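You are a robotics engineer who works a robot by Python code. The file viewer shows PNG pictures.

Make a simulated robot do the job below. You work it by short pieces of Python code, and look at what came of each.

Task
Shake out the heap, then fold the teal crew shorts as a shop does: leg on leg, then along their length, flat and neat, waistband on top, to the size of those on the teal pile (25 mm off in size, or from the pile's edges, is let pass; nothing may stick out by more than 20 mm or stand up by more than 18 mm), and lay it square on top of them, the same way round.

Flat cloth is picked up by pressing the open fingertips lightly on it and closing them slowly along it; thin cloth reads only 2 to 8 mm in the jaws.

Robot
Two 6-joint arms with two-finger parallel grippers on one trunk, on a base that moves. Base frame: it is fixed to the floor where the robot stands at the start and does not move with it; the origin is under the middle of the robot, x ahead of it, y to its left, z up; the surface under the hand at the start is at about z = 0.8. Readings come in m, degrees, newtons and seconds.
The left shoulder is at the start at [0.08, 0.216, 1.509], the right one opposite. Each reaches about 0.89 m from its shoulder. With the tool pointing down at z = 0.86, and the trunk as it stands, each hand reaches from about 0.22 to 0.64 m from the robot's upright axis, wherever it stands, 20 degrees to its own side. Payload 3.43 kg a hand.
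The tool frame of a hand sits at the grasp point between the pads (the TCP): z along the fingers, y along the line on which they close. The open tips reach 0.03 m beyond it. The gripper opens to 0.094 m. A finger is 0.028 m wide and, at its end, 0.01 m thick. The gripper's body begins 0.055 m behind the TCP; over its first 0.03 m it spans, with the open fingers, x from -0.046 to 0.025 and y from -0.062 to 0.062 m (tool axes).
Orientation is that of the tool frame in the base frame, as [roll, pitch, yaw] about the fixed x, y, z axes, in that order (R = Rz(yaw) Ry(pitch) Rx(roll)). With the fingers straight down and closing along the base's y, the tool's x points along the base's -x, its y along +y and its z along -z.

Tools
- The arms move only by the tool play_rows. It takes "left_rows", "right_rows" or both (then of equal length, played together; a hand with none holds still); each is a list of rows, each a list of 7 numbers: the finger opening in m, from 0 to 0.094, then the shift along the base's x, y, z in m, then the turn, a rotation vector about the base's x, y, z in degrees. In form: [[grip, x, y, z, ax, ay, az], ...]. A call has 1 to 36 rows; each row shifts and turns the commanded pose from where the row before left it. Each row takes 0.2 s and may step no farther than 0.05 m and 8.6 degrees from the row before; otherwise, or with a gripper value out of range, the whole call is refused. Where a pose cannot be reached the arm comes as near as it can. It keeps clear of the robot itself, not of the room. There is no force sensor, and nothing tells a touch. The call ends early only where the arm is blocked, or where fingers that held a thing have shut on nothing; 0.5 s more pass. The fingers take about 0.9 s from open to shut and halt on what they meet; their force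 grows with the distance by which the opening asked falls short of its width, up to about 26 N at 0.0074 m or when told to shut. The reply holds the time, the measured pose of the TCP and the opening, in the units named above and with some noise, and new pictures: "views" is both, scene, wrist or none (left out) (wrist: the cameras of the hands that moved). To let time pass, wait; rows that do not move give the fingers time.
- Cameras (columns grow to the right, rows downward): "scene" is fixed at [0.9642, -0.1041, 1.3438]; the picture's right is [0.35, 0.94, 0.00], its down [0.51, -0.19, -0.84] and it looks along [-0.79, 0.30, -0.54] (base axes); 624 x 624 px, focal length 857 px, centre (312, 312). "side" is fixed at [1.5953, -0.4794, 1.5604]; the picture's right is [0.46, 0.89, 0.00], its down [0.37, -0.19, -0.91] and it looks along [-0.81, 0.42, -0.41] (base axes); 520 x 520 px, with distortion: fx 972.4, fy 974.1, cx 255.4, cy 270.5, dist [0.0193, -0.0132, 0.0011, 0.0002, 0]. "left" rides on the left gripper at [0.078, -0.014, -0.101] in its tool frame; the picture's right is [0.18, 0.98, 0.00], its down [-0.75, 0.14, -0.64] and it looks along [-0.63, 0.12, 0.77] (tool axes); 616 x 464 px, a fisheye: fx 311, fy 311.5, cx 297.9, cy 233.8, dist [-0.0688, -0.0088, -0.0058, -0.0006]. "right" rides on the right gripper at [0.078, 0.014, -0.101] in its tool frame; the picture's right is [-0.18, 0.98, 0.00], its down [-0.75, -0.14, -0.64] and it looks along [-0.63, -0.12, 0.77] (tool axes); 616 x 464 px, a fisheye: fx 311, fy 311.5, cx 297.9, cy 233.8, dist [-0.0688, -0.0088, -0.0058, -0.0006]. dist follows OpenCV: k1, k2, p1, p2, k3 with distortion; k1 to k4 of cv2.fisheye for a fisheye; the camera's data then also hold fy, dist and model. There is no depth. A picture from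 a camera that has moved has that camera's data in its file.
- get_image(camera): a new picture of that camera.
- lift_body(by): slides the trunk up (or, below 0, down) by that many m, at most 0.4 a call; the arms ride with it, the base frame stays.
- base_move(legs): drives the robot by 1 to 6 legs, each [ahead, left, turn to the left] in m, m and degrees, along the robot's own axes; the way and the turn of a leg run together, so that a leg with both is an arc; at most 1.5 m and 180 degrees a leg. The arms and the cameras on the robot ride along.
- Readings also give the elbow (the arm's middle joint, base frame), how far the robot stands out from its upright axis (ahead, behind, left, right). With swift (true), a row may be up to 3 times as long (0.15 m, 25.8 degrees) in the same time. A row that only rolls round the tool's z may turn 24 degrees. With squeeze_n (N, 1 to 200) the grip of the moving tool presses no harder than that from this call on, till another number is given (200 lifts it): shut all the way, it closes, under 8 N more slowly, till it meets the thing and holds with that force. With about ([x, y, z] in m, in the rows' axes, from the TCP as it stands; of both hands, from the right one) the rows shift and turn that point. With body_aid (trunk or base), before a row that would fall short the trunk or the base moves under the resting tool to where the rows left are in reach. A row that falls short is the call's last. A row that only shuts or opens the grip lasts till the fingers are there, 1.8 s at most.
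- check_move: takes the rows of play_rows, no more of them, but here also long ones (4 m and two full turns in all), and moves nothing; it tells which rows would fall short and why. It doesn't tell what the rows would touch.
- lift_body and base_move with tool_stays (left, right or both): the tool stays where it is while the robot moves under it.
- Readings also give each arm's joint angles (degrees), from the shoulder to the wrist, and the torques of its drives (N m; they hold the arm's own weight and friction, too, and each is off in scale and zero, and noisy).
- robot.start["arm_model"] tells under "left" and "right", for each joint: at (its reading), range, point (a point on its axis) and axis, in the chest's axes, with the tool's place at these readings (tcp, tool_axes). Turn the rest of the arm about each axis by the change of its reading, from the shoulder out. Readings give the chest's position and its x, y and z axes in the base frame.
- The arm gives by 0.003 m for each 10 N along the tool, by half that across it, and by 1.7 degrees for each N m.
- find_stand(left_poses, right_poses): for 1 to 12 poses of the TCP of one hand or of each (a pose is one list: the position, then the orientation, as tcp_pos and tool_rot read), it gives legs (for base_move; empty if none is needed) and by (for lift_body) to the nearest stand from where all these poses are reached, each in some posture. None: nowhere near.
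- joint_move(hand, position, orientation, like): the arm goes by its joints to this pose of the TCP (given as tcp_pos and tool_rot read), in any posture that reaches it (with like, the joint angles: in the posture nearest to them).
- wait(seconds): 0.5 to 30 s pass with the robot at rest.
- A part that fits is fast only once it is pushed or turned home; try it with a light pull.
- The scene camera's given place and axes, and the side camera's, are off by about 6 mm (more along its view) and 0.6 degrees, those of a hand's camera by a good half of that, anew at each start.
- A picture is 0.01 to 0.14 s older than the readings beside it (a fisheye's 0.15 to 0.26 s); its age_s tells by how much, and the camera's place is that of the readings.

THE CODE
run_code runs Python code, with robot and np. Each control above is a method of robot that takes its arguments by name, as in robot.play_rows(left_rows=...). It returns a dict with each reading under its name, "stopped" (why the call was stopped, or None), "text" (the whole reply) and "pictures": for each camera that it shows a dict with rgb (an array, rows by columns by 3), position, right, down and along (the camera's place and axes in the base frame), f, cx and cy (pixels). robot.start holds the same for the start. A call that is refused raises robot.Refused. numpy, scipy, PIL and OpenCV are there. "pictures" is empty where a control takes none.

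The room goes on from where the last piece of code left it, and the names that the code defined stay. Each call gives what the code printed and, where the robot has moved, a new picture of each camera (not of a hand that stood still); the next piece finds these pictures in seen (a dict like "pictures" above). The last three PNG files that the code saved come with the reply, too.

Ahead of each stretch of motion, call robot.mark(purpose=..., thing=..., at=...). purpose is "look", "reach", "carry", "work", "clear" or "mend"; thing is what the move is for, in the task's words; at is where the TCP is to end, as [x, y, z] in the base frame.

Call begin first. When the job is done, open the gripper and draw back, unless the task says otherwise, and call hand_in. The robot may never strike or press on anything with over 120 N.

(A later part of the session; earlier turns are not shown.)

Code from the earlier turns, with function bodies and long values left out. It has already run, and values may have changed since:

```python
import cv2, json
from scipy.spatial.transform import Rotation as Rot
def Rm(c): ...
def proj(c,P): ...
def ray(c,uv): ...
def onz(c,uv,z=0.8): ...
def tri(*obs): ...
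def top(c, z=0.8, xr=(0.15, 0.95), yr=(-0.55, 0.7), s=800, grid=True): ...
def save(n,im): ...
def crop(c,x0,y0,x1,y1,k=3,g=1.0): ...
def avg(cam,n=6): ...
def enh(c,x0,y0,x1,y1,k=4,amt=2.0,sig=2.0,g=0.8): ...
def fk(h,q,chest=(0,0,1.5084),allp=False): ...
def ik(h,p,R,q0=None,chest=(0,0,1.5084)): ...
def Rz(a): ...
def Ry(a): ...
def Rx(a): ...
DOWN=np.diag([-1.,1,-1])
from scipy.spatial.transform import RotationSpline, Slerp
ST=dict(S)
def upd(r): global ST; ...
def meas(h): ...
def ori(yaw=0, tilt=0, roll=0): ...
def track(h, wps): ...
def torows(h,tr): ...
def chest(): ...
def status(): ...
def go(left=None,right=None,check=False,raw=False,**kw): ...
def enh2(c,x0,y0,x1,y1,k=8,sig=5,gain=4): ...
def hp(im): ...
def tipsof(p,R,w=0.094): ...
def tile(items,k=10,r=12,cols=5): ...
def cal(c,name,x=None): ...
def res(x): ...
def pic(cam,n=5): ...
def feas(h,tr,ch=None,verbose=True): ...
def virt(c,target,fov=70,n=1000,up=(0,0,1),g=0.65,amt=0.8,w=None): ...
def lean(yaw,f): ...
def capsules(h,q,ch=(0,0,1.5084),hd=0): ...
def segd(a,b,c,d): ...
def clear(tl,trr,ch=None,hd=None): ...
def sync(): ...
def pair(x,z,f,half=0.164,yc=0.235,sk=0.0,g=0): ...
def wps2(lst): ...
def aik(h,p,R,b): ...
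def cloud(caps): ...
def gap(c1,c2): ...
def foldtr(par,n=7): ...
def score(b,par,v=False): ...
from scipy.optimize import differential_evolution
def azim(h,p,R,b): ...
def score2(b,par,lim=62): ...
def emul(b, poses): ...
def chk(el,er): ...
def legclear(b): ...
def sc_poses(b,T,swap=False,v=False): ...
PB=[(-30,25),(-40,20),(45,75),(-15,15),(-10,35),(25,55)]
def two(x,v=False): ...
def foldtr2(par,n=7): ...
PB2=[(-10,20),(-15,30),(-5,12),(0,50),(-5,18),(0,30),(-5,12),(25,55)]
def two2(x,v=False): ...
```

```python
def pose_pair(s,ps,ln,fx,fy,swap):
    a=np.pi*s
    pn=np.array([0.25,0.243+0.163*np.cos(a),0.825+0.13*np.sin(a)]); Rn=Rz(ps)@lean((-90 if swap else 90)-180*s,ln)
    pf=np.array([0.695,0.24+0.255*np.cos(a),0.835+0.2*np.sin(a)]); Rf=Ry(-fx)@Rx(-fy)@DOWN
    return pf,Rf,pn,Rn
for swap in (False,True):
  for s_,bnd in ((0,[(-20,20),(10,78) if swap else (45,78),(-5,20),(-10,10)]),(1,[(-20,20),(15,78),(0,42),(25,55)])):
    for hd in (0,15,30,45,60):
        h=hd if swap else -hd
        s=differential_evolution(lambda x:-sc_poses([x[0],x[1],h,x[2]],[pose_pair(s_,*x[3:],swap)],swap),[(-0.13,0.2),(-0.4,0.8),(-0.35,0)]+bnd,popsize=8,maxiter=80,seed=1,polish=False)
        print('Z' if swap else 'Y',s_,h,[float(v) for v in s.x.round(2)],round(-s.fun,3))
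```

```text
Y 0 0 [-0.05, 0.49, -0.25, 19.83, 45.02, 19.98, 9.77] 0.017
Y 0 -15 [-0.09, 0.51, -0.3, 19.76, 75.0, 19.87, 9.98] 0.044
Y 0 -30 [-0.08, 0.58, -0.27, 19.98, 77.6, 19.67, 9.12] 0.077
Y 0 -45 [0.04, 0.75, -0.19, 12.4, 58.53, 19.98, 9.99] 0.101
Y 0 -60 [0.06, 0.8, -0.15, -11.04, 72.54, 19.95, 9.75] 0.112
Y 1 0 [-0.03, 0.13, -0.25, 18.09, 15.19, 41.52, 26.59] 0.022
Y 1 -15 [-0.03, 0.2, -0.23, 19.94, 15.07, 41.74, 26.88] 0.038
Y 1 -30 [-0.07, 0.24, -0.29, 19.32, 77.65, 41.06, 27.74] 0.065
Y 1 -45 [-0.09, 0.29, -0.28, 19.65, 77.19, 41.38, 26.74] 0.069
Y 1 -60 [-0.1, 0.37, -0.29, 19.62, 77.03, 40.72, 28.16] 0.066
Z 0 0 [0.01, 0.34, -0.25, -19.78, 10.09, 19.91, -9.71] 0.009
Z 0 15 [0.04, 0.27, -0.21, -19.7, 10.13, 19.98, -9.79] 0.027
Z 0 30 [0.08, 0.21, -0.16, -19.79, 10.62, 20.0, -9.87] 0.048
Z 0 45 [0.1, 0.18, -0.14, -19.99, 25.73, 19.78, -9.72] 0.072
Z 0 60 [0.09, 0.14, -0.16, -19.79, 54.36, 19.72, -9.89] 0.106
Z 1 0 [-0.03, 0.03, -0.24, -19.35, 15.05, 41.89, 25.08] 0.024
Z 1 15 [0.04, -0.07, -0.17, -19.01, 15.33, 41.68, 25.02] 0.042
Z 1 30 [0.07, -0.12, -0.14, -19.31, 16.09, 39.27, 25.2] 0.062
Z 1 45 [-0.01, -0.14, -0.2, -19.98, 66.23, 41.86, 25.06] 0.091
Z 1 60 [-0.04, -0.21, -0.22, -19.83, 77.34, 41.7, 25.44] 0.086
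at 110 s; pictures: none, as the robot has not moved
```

```python
YC=0.243
def xf_(b0,b1,p,R):
    Rr=Rz(b1[2]-b0[2]); return np.array([b1[0],b1[1],0])+Rr@(p-np.array([b0[0],b0[1],0])),Rr@R
def mix(A,B,t): return A[0]+(B[0]-A[0])*t, Slerp([0,1],Rot.from_matrix([A[1],B[1]]))(t).as_matrix()
def ride_plan(x):
    bx,by,hd,dth,dz,ps0,ln,fx0,fx1,fy1,hn,fxm,fym,psm=x
    # ride: near hand goes from YC+hn to YC-hn at x=0.25, base turns by dth
    b0=[bx,by,hd,dz]; zn=0.815+np.sqrt(0.16**2-hn**2)
    n0=np.array([0.25,YC+hn,zn]); n1=np.array([0.25,YC-hn,zn])
    c=n1-Rz(dth)@(n0-np.array([bx,by,0])); b1=[c[0],c[1],hd+dth,dz]
    hf=hn+0.44*np.sin(np.radians(-dth/2)); f0=np.array([0.25+0.44*np.cos(np.radians(dth/2)),YC+hf,0.83+np.sqrt(max(0.245**2-hf**2,0.004))])
    Ns=(np.array([0.25,YC+0.163,0.815]),Rz(ps0)@lean(90,ln)); Ne=(np.array([0.25,YC-0.163,0.825]),Rz(-ps0+8)@lean(-90,ln))
    Fs=(np.array([0.70,0.49,0.835]),Ry(-fx0)@DOWN); Fe=(np.array([0.695,-0.015,0.835]),Ry(-fx1)@Rx(-fy1)@DOWN)
    N0=(n0,Rz(psm-dth/2)@lean(0,ln)); F0=(f0,Rz(-dth/2)@Ry(-fxm)@Rx(-fym)@DOWN)
    N1=xf_(b0,b1,*N0); F1=xf_(b0,b1,*F0)
    return b0,b1,[(*Fs,*Ns),(*F0,*N0)],[(*F1,*N1),(*Fe,*Ne)]
def rs(x,v=False):
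    b0,b1,T0,T1=ride_plan(x); return min(sc_poses(b0,T0,v=v),sc_poses(b1,T1,v=v),b0[0]+0.16,b1[0]+0.16)
sols={}
for hd in (-15,-22,-30,-38):
    s=differential_evolution(lambda x:-rs([x[0],x[1],hd,*x[2:]]),[(-0.13,0.1),(0.3,0.75),(-20,0),(-0.32,-0.1),(-10,15),(55,78),(0,15),(10,42),(25,55),(0.05,0.13),(10,40),(5,35),(-10,15)],popsize=7,maxiter=100,seed=3,polish=False)
    x=[s.x[0],s.x[1],hd,*s.x[2:]]; sols[hd]=x
    print([float(v) for v in np.round(x,3)],round(-s.fun,3),np.round(ride_plan(x)[1],3))
```

```text
[-0.077, 0.515, -15.0, -9.336, -0.272, 14.904, 76.879, 14.959, 40.847, 35.462, 0.13, 22.935, 11.146, 2.772] 0.016 [ -0.049   0.306 -24.336  -0.272]
[-0.088, 0.526, -22.0, -8.148, -0.271, 14.833, 77.943, 14.31, 41.28, 33.479, 0.13, 12.608, 27.081, 2.937] 0.026 [ -0.063   0.312 -30.148  -0.271]
[-0.108, 0.545, -30.0, -7.774, -0.284, 14.754, 77.809, 14.588, 41.869, 33.76, 0.13, 28.76, 32.069, 14.376] 0.035 [ -0.081   0.332 -37.774  -0.284]
[-0.112, 0.574, -38.0, -5.101, -0.303, 14.935, 77.992, 13.972, 41.418, 33.717, 0.13, 36.281, 12.077, 14.509] 0.042 [ -0.093   0.346 -43.101  -0.303]
at 110 s; pictures: none, as the robot has not moved
```

```python
b0,b1,T0,T1=ride_plan(sols[-30]); rs(sols[-30],True)
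el=emul(b0,[(t[0],t[1]) for t in T0])+emul(b1,[(t[0],t[1]) for t in T1]); er=emul(b0,[(t[2],t[3]) for t in T0])+emul(b1,[(t[2],t[3]) for t in T1])
mid=(chest()+[0.45,-0.2,-0.4],lean(60,50),0.05)
print(chk([el[0]]+el,[mid]+er))
for e,h in ((el,'left'),(er,'right')):
    for p,R,_ in e: print(h,ik(h,p-chest(),R,[0,10,0,90,0,-60,0],(0,0,0))[0].round())
for dz in (-0.2,-0.24,-0.28):
    b=[-0.105,0.216,0,dz]
    print(dz,[round(aik('right',np.array(p),lean(90,f),b)[0],3) for p,f in [((0.545,0.09,0.838),0),((0.545,0.0,0.838),0),((0.545,0.09,0.92),0),((0.545,0.09,0.95),15),((0.545,0.0,0.90),5)]])
```

```text
[[0.035 0.084 0.184 0.035 0.188]
 [0.069 0.036 0.152 0.073 0.188]] 0.143
[[0.069 0.036 0.152 0.073 0.188]
 [0.035 0.077 0.142 0.05  0.158]] 0.066
every row is in reach
left [ 11.  49.   0.  53.  -5. -88.  19.]
left [ 11.  47.   0.  82.  19. -90.  21.]
left [ 11.  47.   0.  82.  19. -90.  21.]
left [  1.  42.   0.  53.   9. -44.  20.]
right [ -41.  -23.    0.  117.   15.  -16. -105.]
right [-28. -22.   0. 133.  33. -38. -31.]
right [-28. -22.   0. 133.  33. -38. -31.]
right [-36. -24.   0. 119. -16. -17. 106.]
-0.2 [np.float64(0.043), np.float64(0.049), np.float64(0.013), np.float64(0.026), np.float64(0.026)]
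-0.24 [np.float64(0.033), np.float64(0.029), np.float64(-0.004), np.float64(0.009), np.float64(0.009)]
-0.28 [np.float64(0.014), np.float64(0.011), np.float64(-0.02), np.float64(-0.007), np.float64(-0.008)]
at 110 s; pictures: scene, side
```

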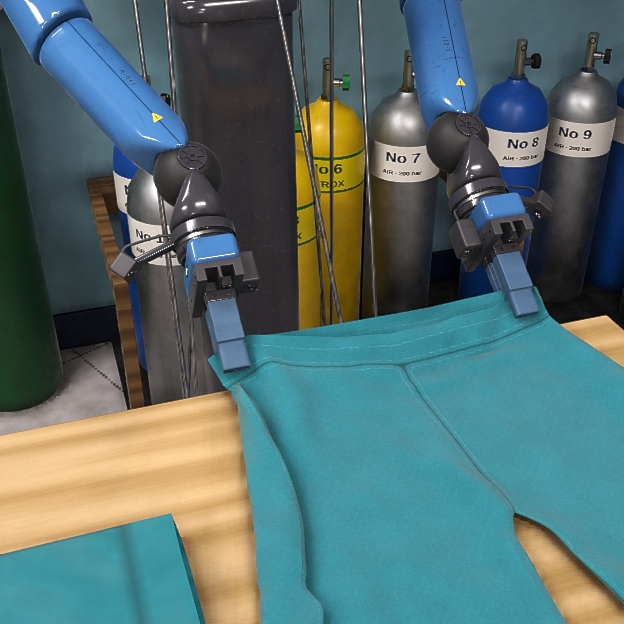

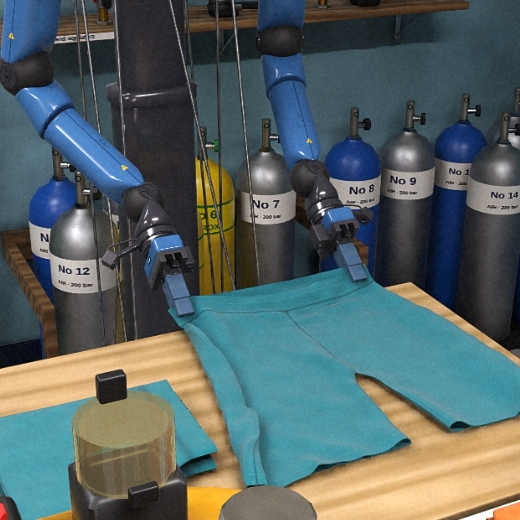

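```python
sync()
(a1,b1_)=pair(0.248,0.825,55,sk=-2)
wl=[(3,*a1),(2,None,None,0.032),(3,a1[0]-a1[1][:,2]*0.05,None,0.04)]
wr=[(3,*b1_),(2,None,None,0.032),(3,b1_[0]-b1_[1][:,2]*0.05,None,0.04)]
wl+=[(3,[0.27,0.41,0.95],lean(-80,50),0.05),(11,[0.56,0.46,1.20],ori(0,32),0.07)]
wr+=[(3,[0.26,0.06,0.95],lean(90,50),0.05),(11,[0.54,0.06,1.15],lean(90,18),0.07)]
tl,trr=track('left',wl),track('right',wr)
go(left=wl,right=wr,check=True)
if feas('left',tl)<1 and feas('right',trr)<1:
    robot.mark(purpose='work',thing='lay the teal crew shorts out flat',at=list(a1[0]))
    r=go(left=tl[:3],right=trr[:3],raw=True)
    robot.mark(purpose='clear',thing='teal crew shorts',at=list(tl[-1][0]))
    r=go(left=tl[3:],right=trr[3:],raw=True)
```

```text
left rows 22 max step 0.044 turn 7.4
right rows 22 max step 0.045 turn 2.9
every row is in reach
left worst 0.0 min [ -20.  -34.    0.   77. -100.  -96.  -62.] max [  3.  28.   0. 123.   2.  -9.  17.] maxstep [ 5.  7.  0.  9. 29.  9. 29.]
right worst 0.0 min [ -53.  -33.    0.   76.  -81. -103.  -84.] max [ -7.  30.   0. 121.  -2. -30.  15.] maxstep [12.  7.  0.  9. 17.  9. 24.]
left pos [0.2545 0.3999 0.8253] rot [125.1, -0.1, 88.1] grip 0.0072 err mm [0.8 1.  0.3] q [-16.8, -24.1, 0.0, 76.3, -97.2, -11.8, 16.4]
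right pos [0.2421 0.0709 0.8246] rot [-124.9, 0.0, -92.0] grip 0.0065 err mm [-0.2 -0.2 -0.4] q [-36.0, -23.8, 0.0, 76.8, -81.5, -31.0, 14.0]
t 110.6 chest [-0.1057, 0.2163, 1.5097] base [-0.0964, 0.2318, 0.0]
left pos [0.5602 0.4605 1.2   ] rot [179.8, 32.2, -179.7] grip 0.0711 err mm [0.2 0.5 0. ] q [3.0, 27.7, 0.0, 99.4, 1.8, -95.3, -1.9]
right pos [0.5422 0.0618 1.1478] rot [-162.1, 0.0, -89.9] grip 0.0707 err mm [ 2.2  1.8 -2.2] q [-6.6, 30.0, 0.0, 90.1, -2.6, -102.6, -84.5]
t 121.3 chest [-0.1055, 0.2164, 1.5097] base [-0.0965, 0.2318, 0.0]
at 121 s; pictures: scene, right, left, side
```

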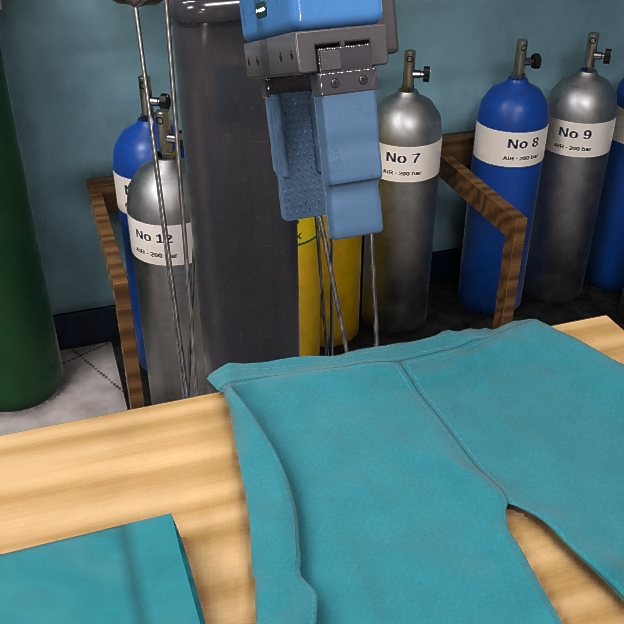

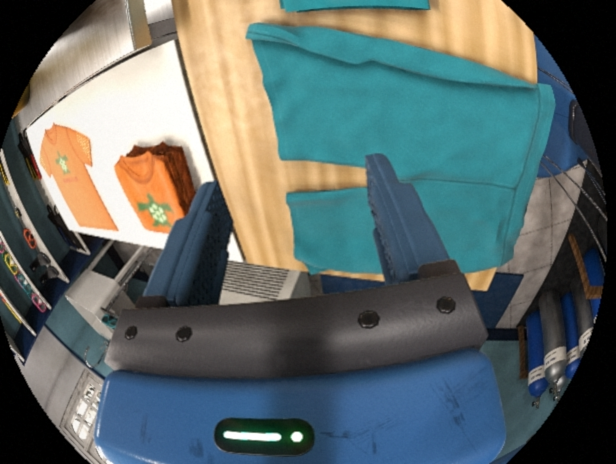

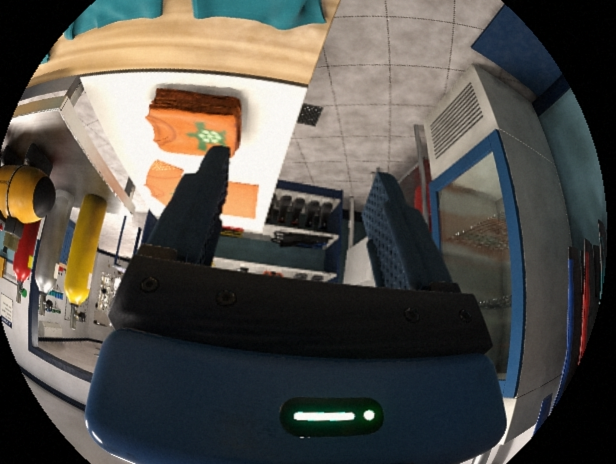

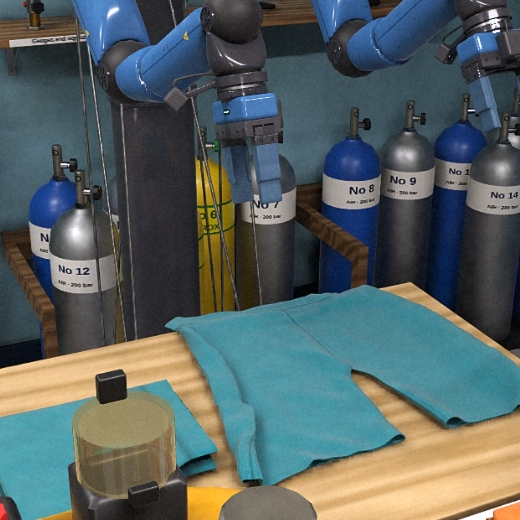

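```python
Ra=pic('right',5); La=pic('left',5); Sa=pic('side',4); Ca=pic('scene',4)
def etop(c,z,xr,yr,s,g=0.7,amt=1.2):
    d=dict(c); src=c.get('f32',c['rgb'].astype(np.float32)); src=(255*(src/255.)**g).astype(np.float32)
    d['rgb']=np.clip(src+amt*(src-cv2.GaussianBlur(src,(0,0),2.5)),0,255).astype(np.uint8); return top(d,z,xr,yr,s)
save('a',etop(Ra,0.807,(0.2,0.8),(-0.12,0.55),1700))
robot.mark(purpose='reach',thing='folded-over side edge of the teal crew shorts',at=[0.54,0.06,0.95])
r=upd(robot.lift_body(by=-0.2)); sync(); status()
Rb_=pic('right',5); Lb=pic('left',5)
save('b',etop(Rb_,0.81,(0.25,0.78),(-0.1,0.25),2000)); save('c',etop(Lb,0.807,(0.5,0.8),(0.2,0.6),2400))
```

```text
left pos [0.5609 0.4611 1.0004] rot [179.8, 32.2, -179.7] grip 0.0711 err mm [0. 0. 0.] q [2.8, 27.7, 0.0, 99.4, 1.7, -95.3, -1.7]
right pos [0.5416 0.0617 0.9486] rot [-162.0, 0.0, -89.9] grip 0.0707 err mm [0. 0. 0.] q [-6.3, 29.8, 0.0, 90.5, -2.5, -102.8, -84.7]
t 124.3 chest [-0.105, 0.2184, 1.3096] base [-0.0964, 0.2318, 0.0]
at 124 s; pictures: scene, right, left, side, a.png, b.png, c.png
```

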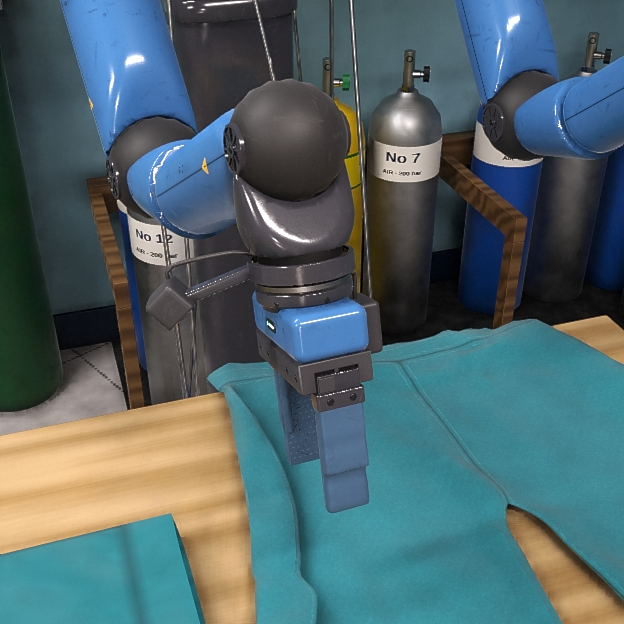

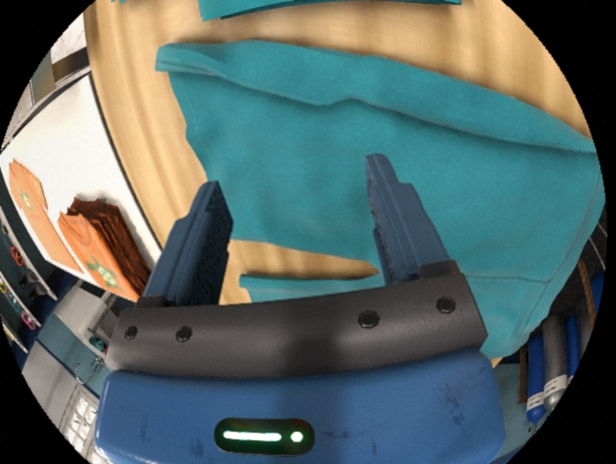

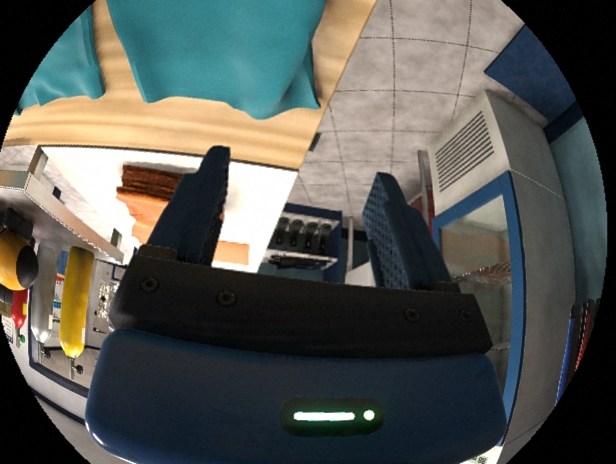

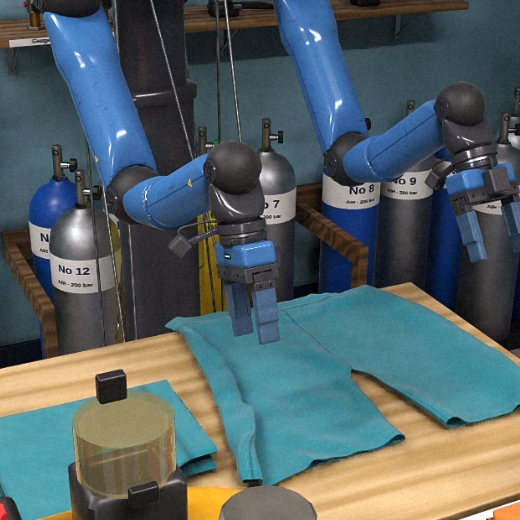

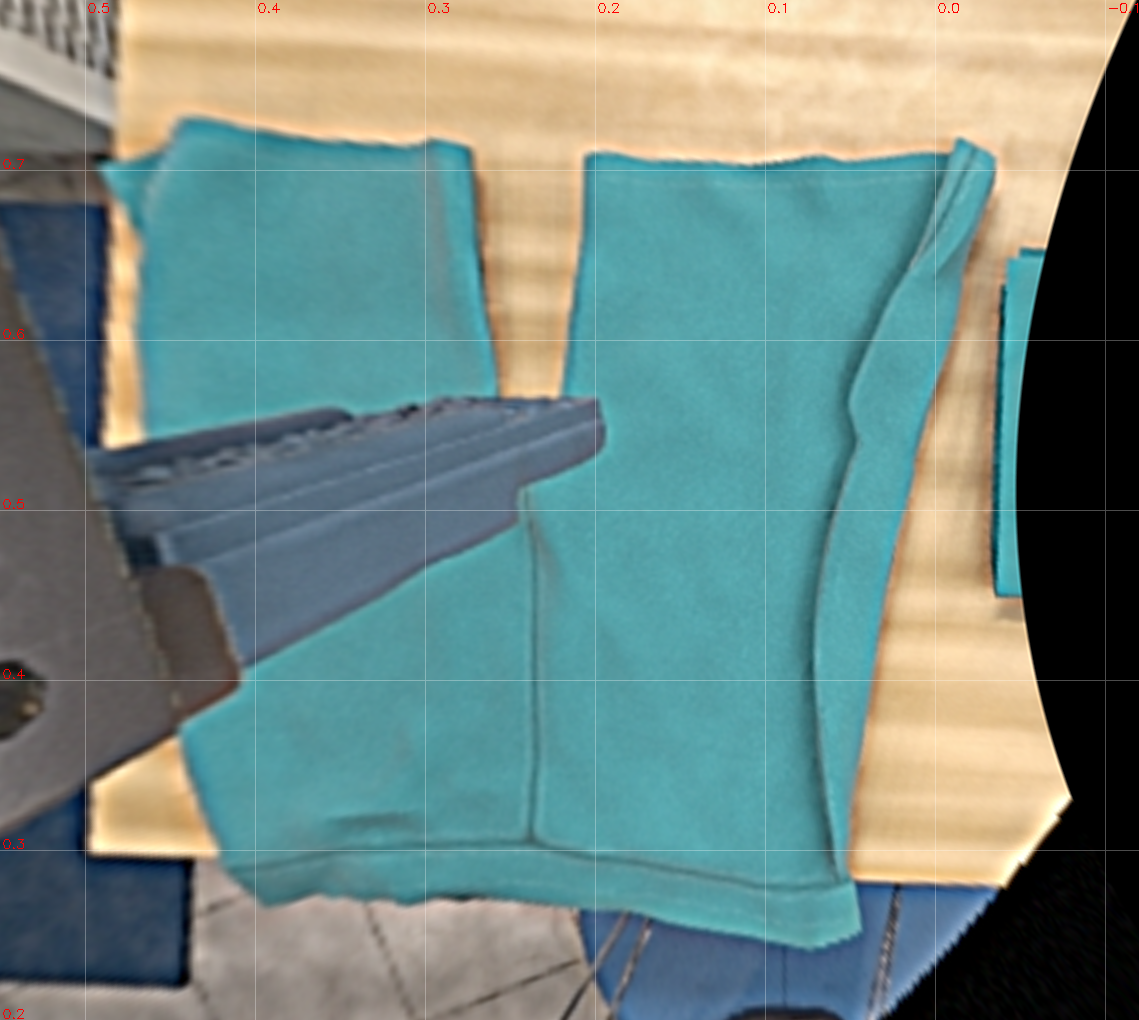

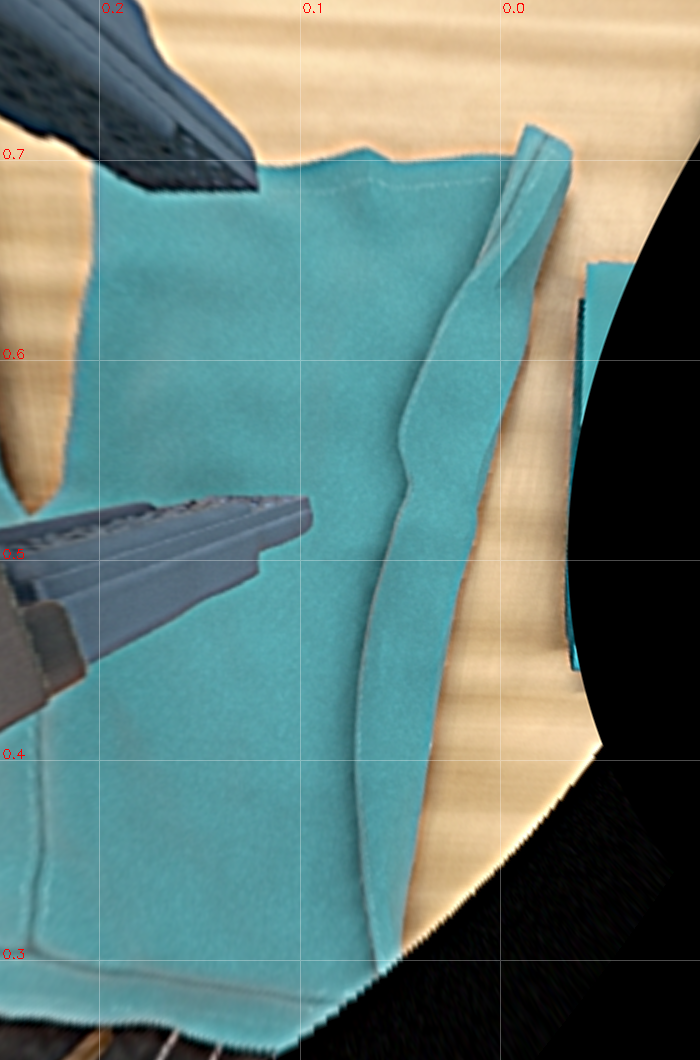

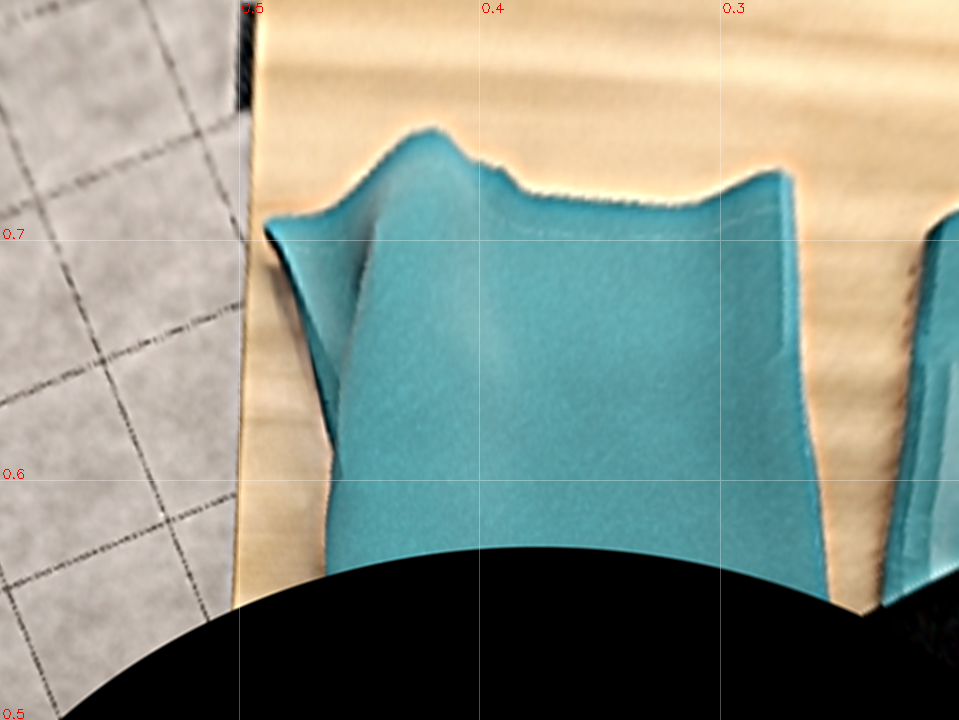

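```python
Rk=ori(80,0); dv=np.array([-0.17,-0.985,0]); p0=np.array([0.533,0.090,0.837])
wr=[(4,p0+[0,0.002,0.025],Rk,0.094),(2,p0,Rk,0.094),(7,p0+dv*0.088,Rk,0.094),(2,p0+dv*0.10+[0,0,0.018],Rk,0.094),(3,p0+dv*0.095+[0,0,0.085],lean(82,6),0.094)]
trr=track('right',wr)
if feas('right',trr)<1:
    robot.mark(purpose='work',thing='smooth the folded-over edge of the teal crew shorts',at=list(trr[-1][0]))
    r=go(right=wr)
    Rc_=pic('right',3); save('a',etop(Rc_,0.81,(0.25,0.78),(-0.1,0.25),1800))
```

```text
right worst 0.0 min [  -9.   31.    0.   60.   -2. -110.  -83.] max [  1.  37.   0.  85.   0. -97. -71.] maxstep [2. 3. 0. 7. 1. 3. 4.]
left pos [0.561  0.4607 1.0002] rot [179.8, 32.2, -179.7] grip 0.0711 err mm [ 0.1 -0.4 -0.2] q [2.7, 27.7, 0.0, 99.5, 1.7, -95.3, -1.7]
right pos [ 0.5161 -0.0035  0.9213] rot [-174.2, 0.5, -97.9] grip 0.0939 err mm [-0.8  0.1 -0.7] q [0.9, 30.8, 0.0, 85.5, -0.8, -110.7, -83.3]
t 129.0 chest [-0.1045, 0.2184, 1.3096] base [-0.0965, 0.2318, 0.0]
at 129 s; pictures: scene, right, side, a.png
```

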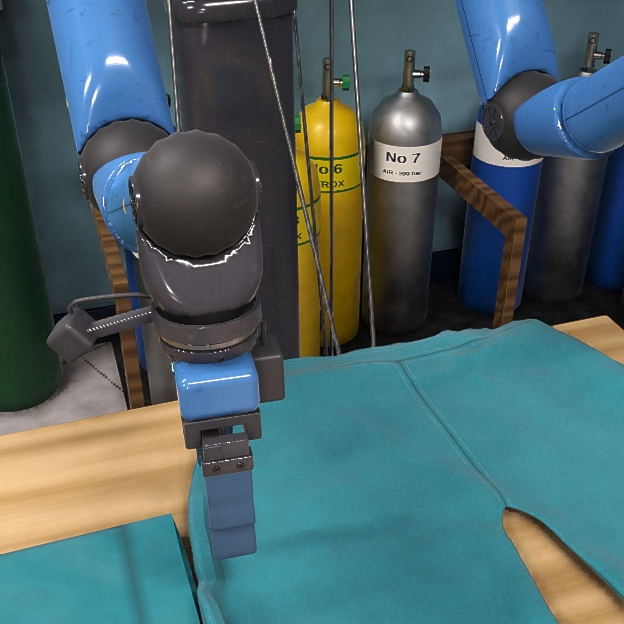

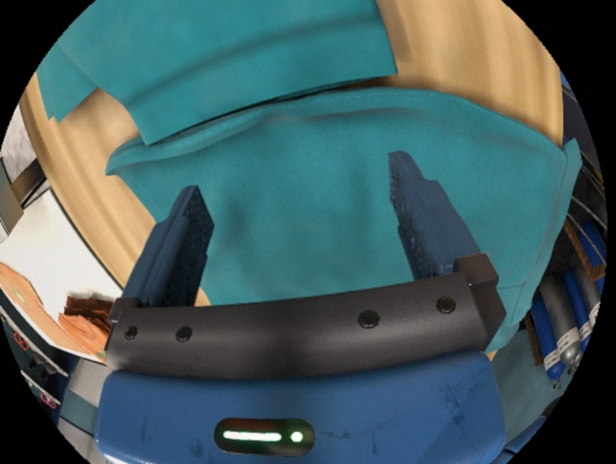

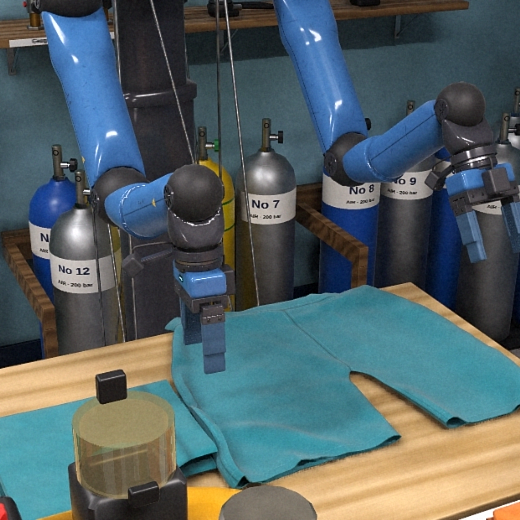

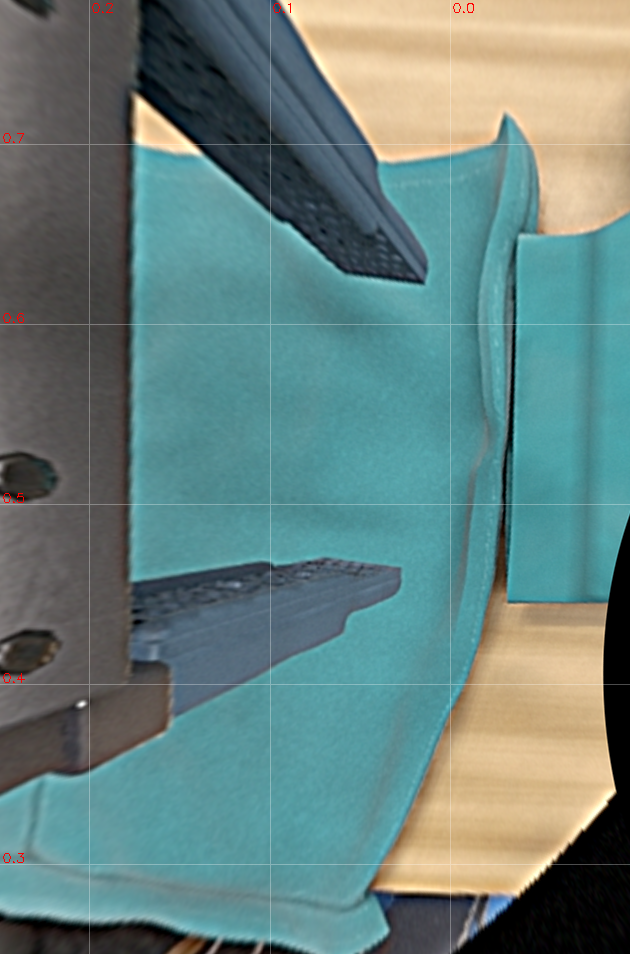

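```python
Sd=pic('side',4); Sc=pic('scene',4)
save('a',enh(Sd,150,370,290,500,7,1.0,2,0.8)); save('b',enh(Rc_,90,70,420,200,4,1.0,2,0.7))
print(tri((Rc_,(106,173)),(Sd,(237,481))), tri((Rc_,(200,137)),(Sd,(213,430))))
```

```text
(array([ 0.70278824, -0.03824218,  0.81778332]), [0.004474483758803488, 0.004474483758803512]) (array([ 0.59242238, -0.02594785,  0.82003582]), [0.0015851671720143975, 0.0015851671720142717])
at 129 s; pictures: a.png, b.png
```

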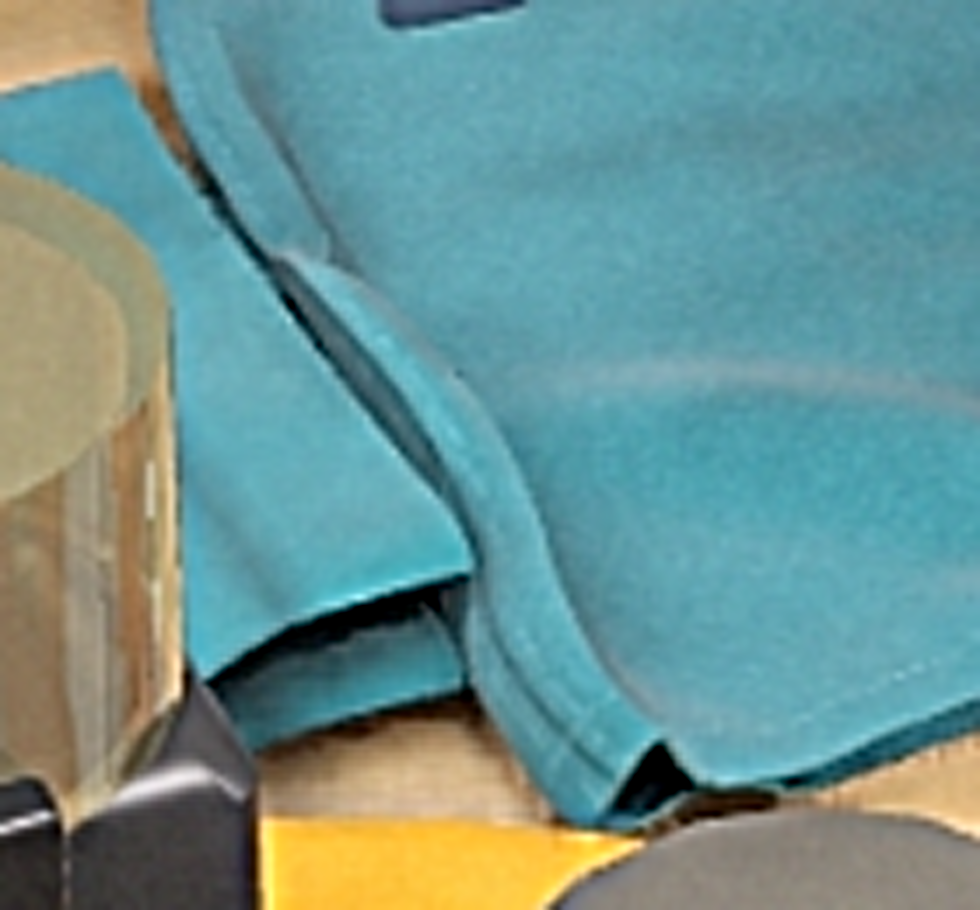

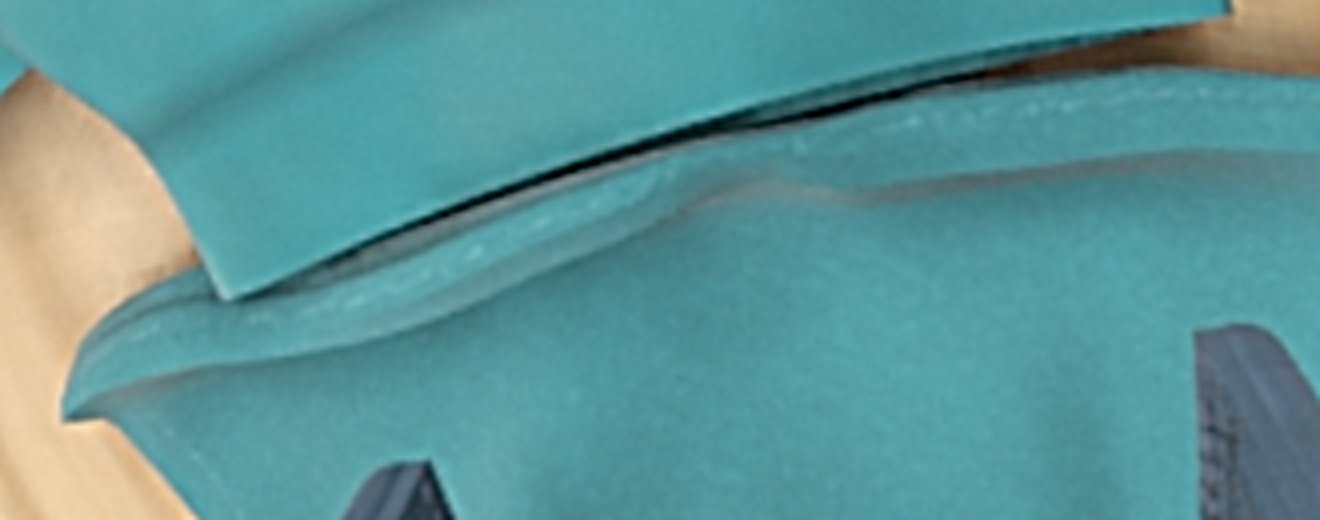

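```python
YC=0.262
def ride_plan(x):
    bx,by,hd,dth,dz,ps0,ln,fx0,fx1,fy1,hn,fxm,fym,psm=x
    b0=[bx,by,hd,dz]; zn=0.815+np.sqrt(0.16**2-hn**2); xn=0.245
    n0=np.array([xn,YC+hn,zn]); n1=np.array([xn,YC-hn,zn])
    c=n1-Rz(dth)@(n0-np.array([bx,by,0])); b1=[c[0],c[1],hd+dth,dz]
    hf=hn+0.43*np.sin(np.radians(-dth/2)); f0=np.array([xn+0.43*np.cos(np.radians(dth/2)),YC+hf,0.83+np.sqrt(max(0.255**2-hf**2,0.004))])
    Ns=(np.array([0.25,0.40,0.805]),Rz(ps0)@lean(90,ln)); Np=(np.array([xn,YC+0.163,0.825]),Rz(ps0)@lean(85,ln)); Ne=(np.array([xn,YC-0.163,0.825]),Rz(-ps0+8)@lean(-90,ln))
    Fs=(np.array([0.69,0.478,0.835]),Ry(-fx0)@DOWN); Fp=(np.array([0.675,YC+0.28,0.87]),Ry(-fx0)@DOWN); Fe=(np.array([0.68,YC-0.275,0.84]),Ry(-fx1)@Rx(-fy1)@DOWN)
    N0=(n0,Rz(psm-dth/2)@lean(0,ln)); F0=(f0,Rz(-dth/2)@Ry(-fxm)@Rx(-fym)@DOWN)
    return b0,b1,[(*Fs,*Ns),(*Fp,*Np),(*F0,*N0)],[(*xf_(b0,b1,*F0),*xf_(b0,b1,*N0)),(*Fe,*Ne)]
for hd,dz in ((-30,-0.2),(-38,-0.2),(-45,-0.2),(-30,-0.27),(-38,-0.27),(-45,-0.27)):
    s=differential_evolution(lambda x:-rs([x[0],x[1],hd,x[2],dz,*x[3:]]),[(-0.13,0.1),(0.3,0.8),(-20,0),(-10,12),(60,78),(0,7),(10,38),(25,55),(0.05,0.125),(10,35),(5,35),(-10,12)],popsize=7,maxiter=90,seed=3,polish=False)
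    x=[s.x[0],s.x[1],hd,s.x[2],dz,*s.x[3:]]; sols[hd,dz]=x
    print([float(v) for v in np.round(x,3)],round(-s.fun,3),np.round(ride_plan(x)[1],3))
```

```text
[-0.064, 0.56, -30.0, -2.771, -0.2, 11.97, 60.261, 6.534, 37.875, 34.255, 0.125, 25.523, 24.217, 3.52] 0.013 [ -0.055   0.325 -32.771  -0.2  ]
[-0.069, 0.579, -38.0, -1.019, -0.2, 12.0, 75.349, 6.391, 37.669, 31.545, 0.125, 16.067, 28.08, 4.072] 0.021 [ -0.066   0.335 -39.019  -0.2  ]
[-0.075, 0.599, -45.0, -0.132, -0.2, 11.989, 77.676, 4.243, 37.885, 31.725, 0.125, 20.173, 32.702, 10.57] 0.026 [ -0.074   0.35  -45.132  -0.2  ]
[-0.08, 0.57, -30.0, -2.531, -0.27, 11.919, 77.06, 6.977, 37.583, 38.135, 0.125, 24.054, 24.327, 0.566] 0.026 [ -0.072   0.335 -32.531  -0.27 ]
[-0.104, 0.588, -38.0, -4.311, -0.27, 11.713, 73.364, 6.989, 37.902, 38.164, 0.124, 17.015, 27.834, 3.916] 0.028 [ -0.088   0.366 -42.311  -0.27 ]
[-0.12, 0.606, -45.0, -4.832, -0.27, 11.746, 70.184, 6.984, 35.284, 29.605, 0.123, 17.702, 29.714, 2.546] 0.028 [ -0.1     0.39  -49.832  -0.27 ]
at 129 s; pictures: none, as the robot has not moved
```

```python
def leg_to(x,y,hd,twist=True):
    bx,by,h0=ST['robot x, y, heading']; dth=hd-h0; d=np.array([x-bx,y-by,0])
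    if twist and abs(dth)>1e-3:
        k=np.radians(dth)/2; v=Rz(-(h0+dth/2))@d*k/np.sin(k)
    else: v=Rz(-h0)@d
    return [float(v[0]),float(v[1]),float(dth)]
robot.mark(purpose='reach',thing='left side edge of the teal crew shorts',at=[0.58,0.41,1.0])
lg=leg_to(-0.088,0.40,-18); print(lg)
r=upd(robot.base_move(legs=[lg])); print(r['stopped'],ST['robot x, y, heading'],ST['stands out'])
bx,by,_=ST['robot x, y, heading']
if abs(bx+0.088)<0.012 and not r['stopped']:
    r=upd(robot.base_move(legs=[leg_to(-0.075,0.585,-40)])); print(r['stopped'],ST['robot x, y, heading'],ST['stands out'],ST['chest axes'])
sync(); status()
```

```text
[-0.017990819182274975, 0.1681495063823208, -18.0]
None [-0.0847, 0.4037, -18.0] [0.69, 0.39, 0.38, 0.37]
None [-0.0728, 0.5867, -40.7] [0.69, 0.39, 0.35, 0.37] [[0.7593, -0.6508, -0.0004], [0.6508, 0.7593, -0.0007], [0.0008, 0.0002, 1.0]]
left pos [0.5769 0.3327 0.9977] rot [179.9, 32.1, 139.6] grip 0.0711 err mm [0. 0. 0.] q [1.5, 27.3, 0.0, 101.2, 0.6, -96.4, -1.0]
right pos [0.2402 0.0099 0.92  ] rot [-174.2, 0.5, -138.6] grip 0.0939 err mm [0. 0. 0.] q [2.1, 30.1, 0.0, 86.8, 0.0, -111.1, -84.1]
t 133.5 chest [-0.0724, 0.5886, 1.3083] base [-0.0728, 0.5867, -40.7]
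at 133 s; pictures: scene, right, left, side
```

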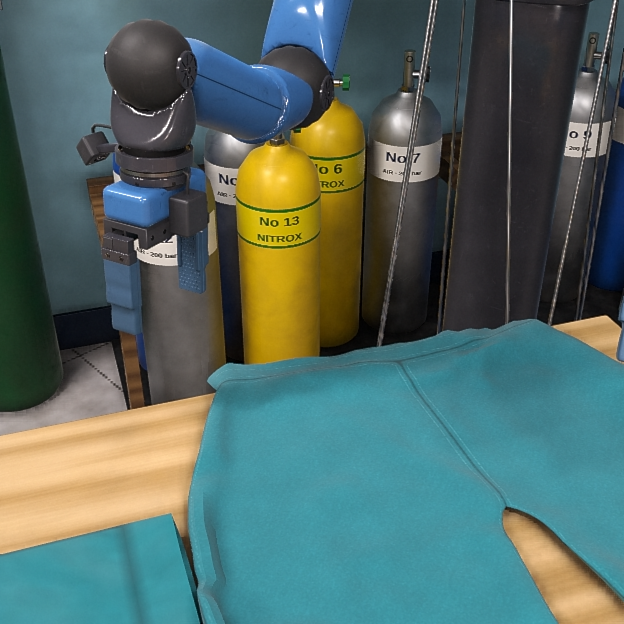

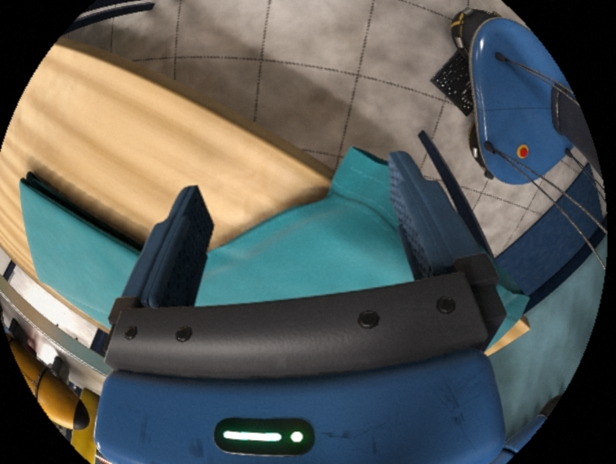

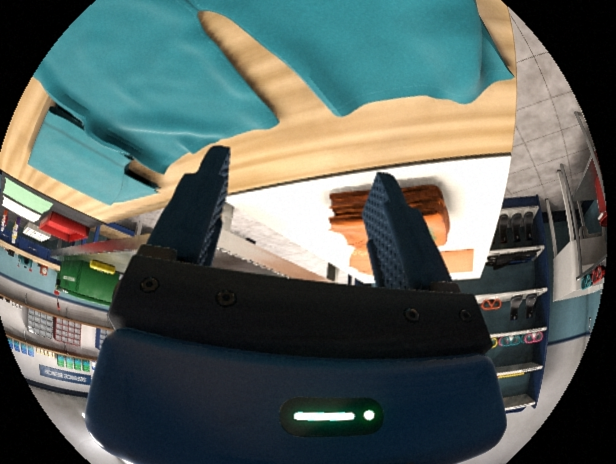

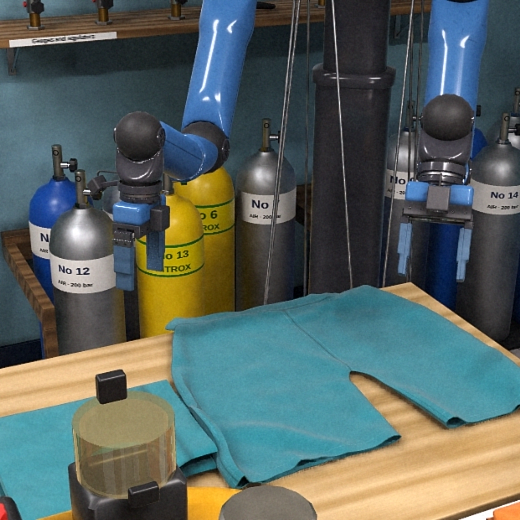

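```python
Rc_=pic('right',4); Lc=pic('left',4)
im=top(Rc_,0.1,(-0.5,0.5),(0.1,1.1),900); 
b=ST['robot x, y, heading']
for rr in (0.33,0.38): cv2.circle(im,(int((1.1-b[1])*900),int((0.5-b[0])*900)),int(rr*900),(255,0,0),1)
save('a',(255*(im/255.)**0.6).astype(np.uint8))
save('b',etop(Lc,0.807,(0.5,0.8),(-0.1,0.55),1800))
```

```text
at 133 s; pictures: a.png, b.png
```

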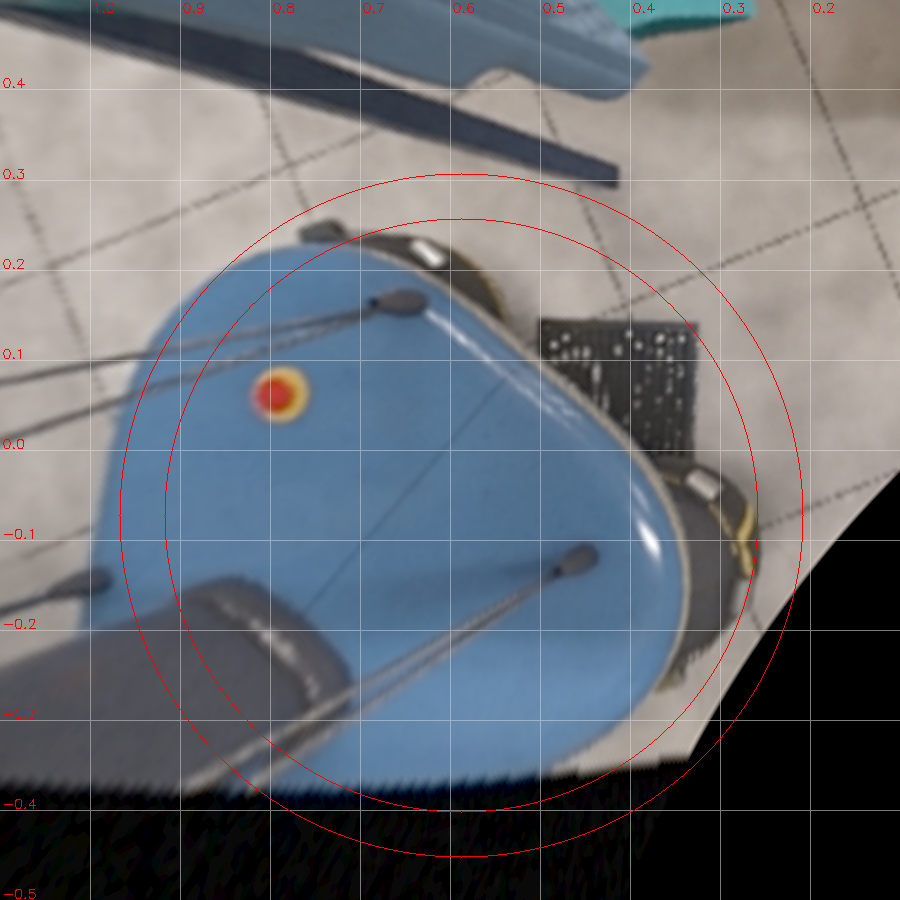

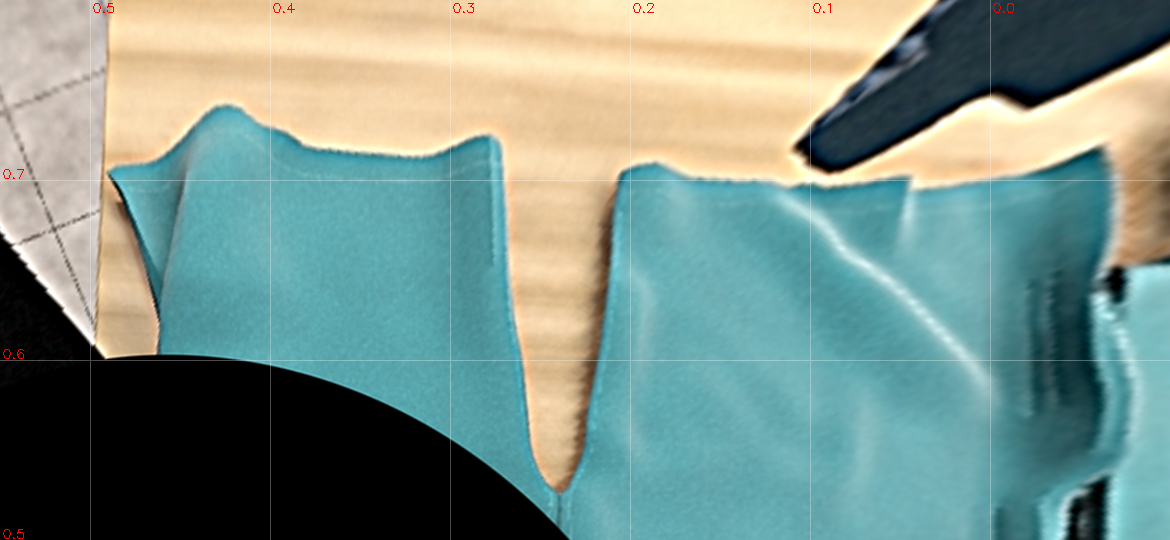

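```python
wl=[(5,[0.655,0.45,0.95],ori(-10,16),0.064),(5,[0.683,0.478,0.895],ori(10,5),0.06),(2,None,None,None)]
wr=[(6,[0.19,0.22,0.89],Rz(-15)@lean(90,42),0.075),(6,[0.18,0.38,0.80],Rz(10)@lean(90,76),0.07)]
tl,trr=track('left',wl),track('right',wr); go(left=wl,right=wr,check=True)
ok=feas('left',tl)<1 and feas('right',trr)<1; print(ok, [round(azim('right',p,R,[*ST['robot x, y, heading'],-0.2])) for p,R,_ in trr])
```

```text
left rows 12 max step 0.038 turn 6.9
right rows 12 max step 0.040 turn 8.1
right hand would fall short: row 12 (row 12: joint 6 at its end (1 is at the shoulder); short by 0.014 m and 4.0 degrees; another posture of the arm reaches the last pose; with body_aid the robot looks for a place from which the rows are in reach)
left worst 0.0 min [   5.   28.    0.   63.   -5. -103.    2.] max [ 18.  41.   0.  99.  -0. -98.  32.] maxstep [3. 2. 0. 5. 1. 2. 4.]
right worst 13.2 min [ -32.  -32.    0.  100.    2. -110. -172.] max [  0.  22.   0. 130.  77. -18. -87.] maxstep [ 6.  8.  0. 10. 23. 11. 23.]
False [0, 2, 4, 6, 9, 12, 14, 17, 20, 23, 27, 30]
at 133 s; pictures: scene, side
```

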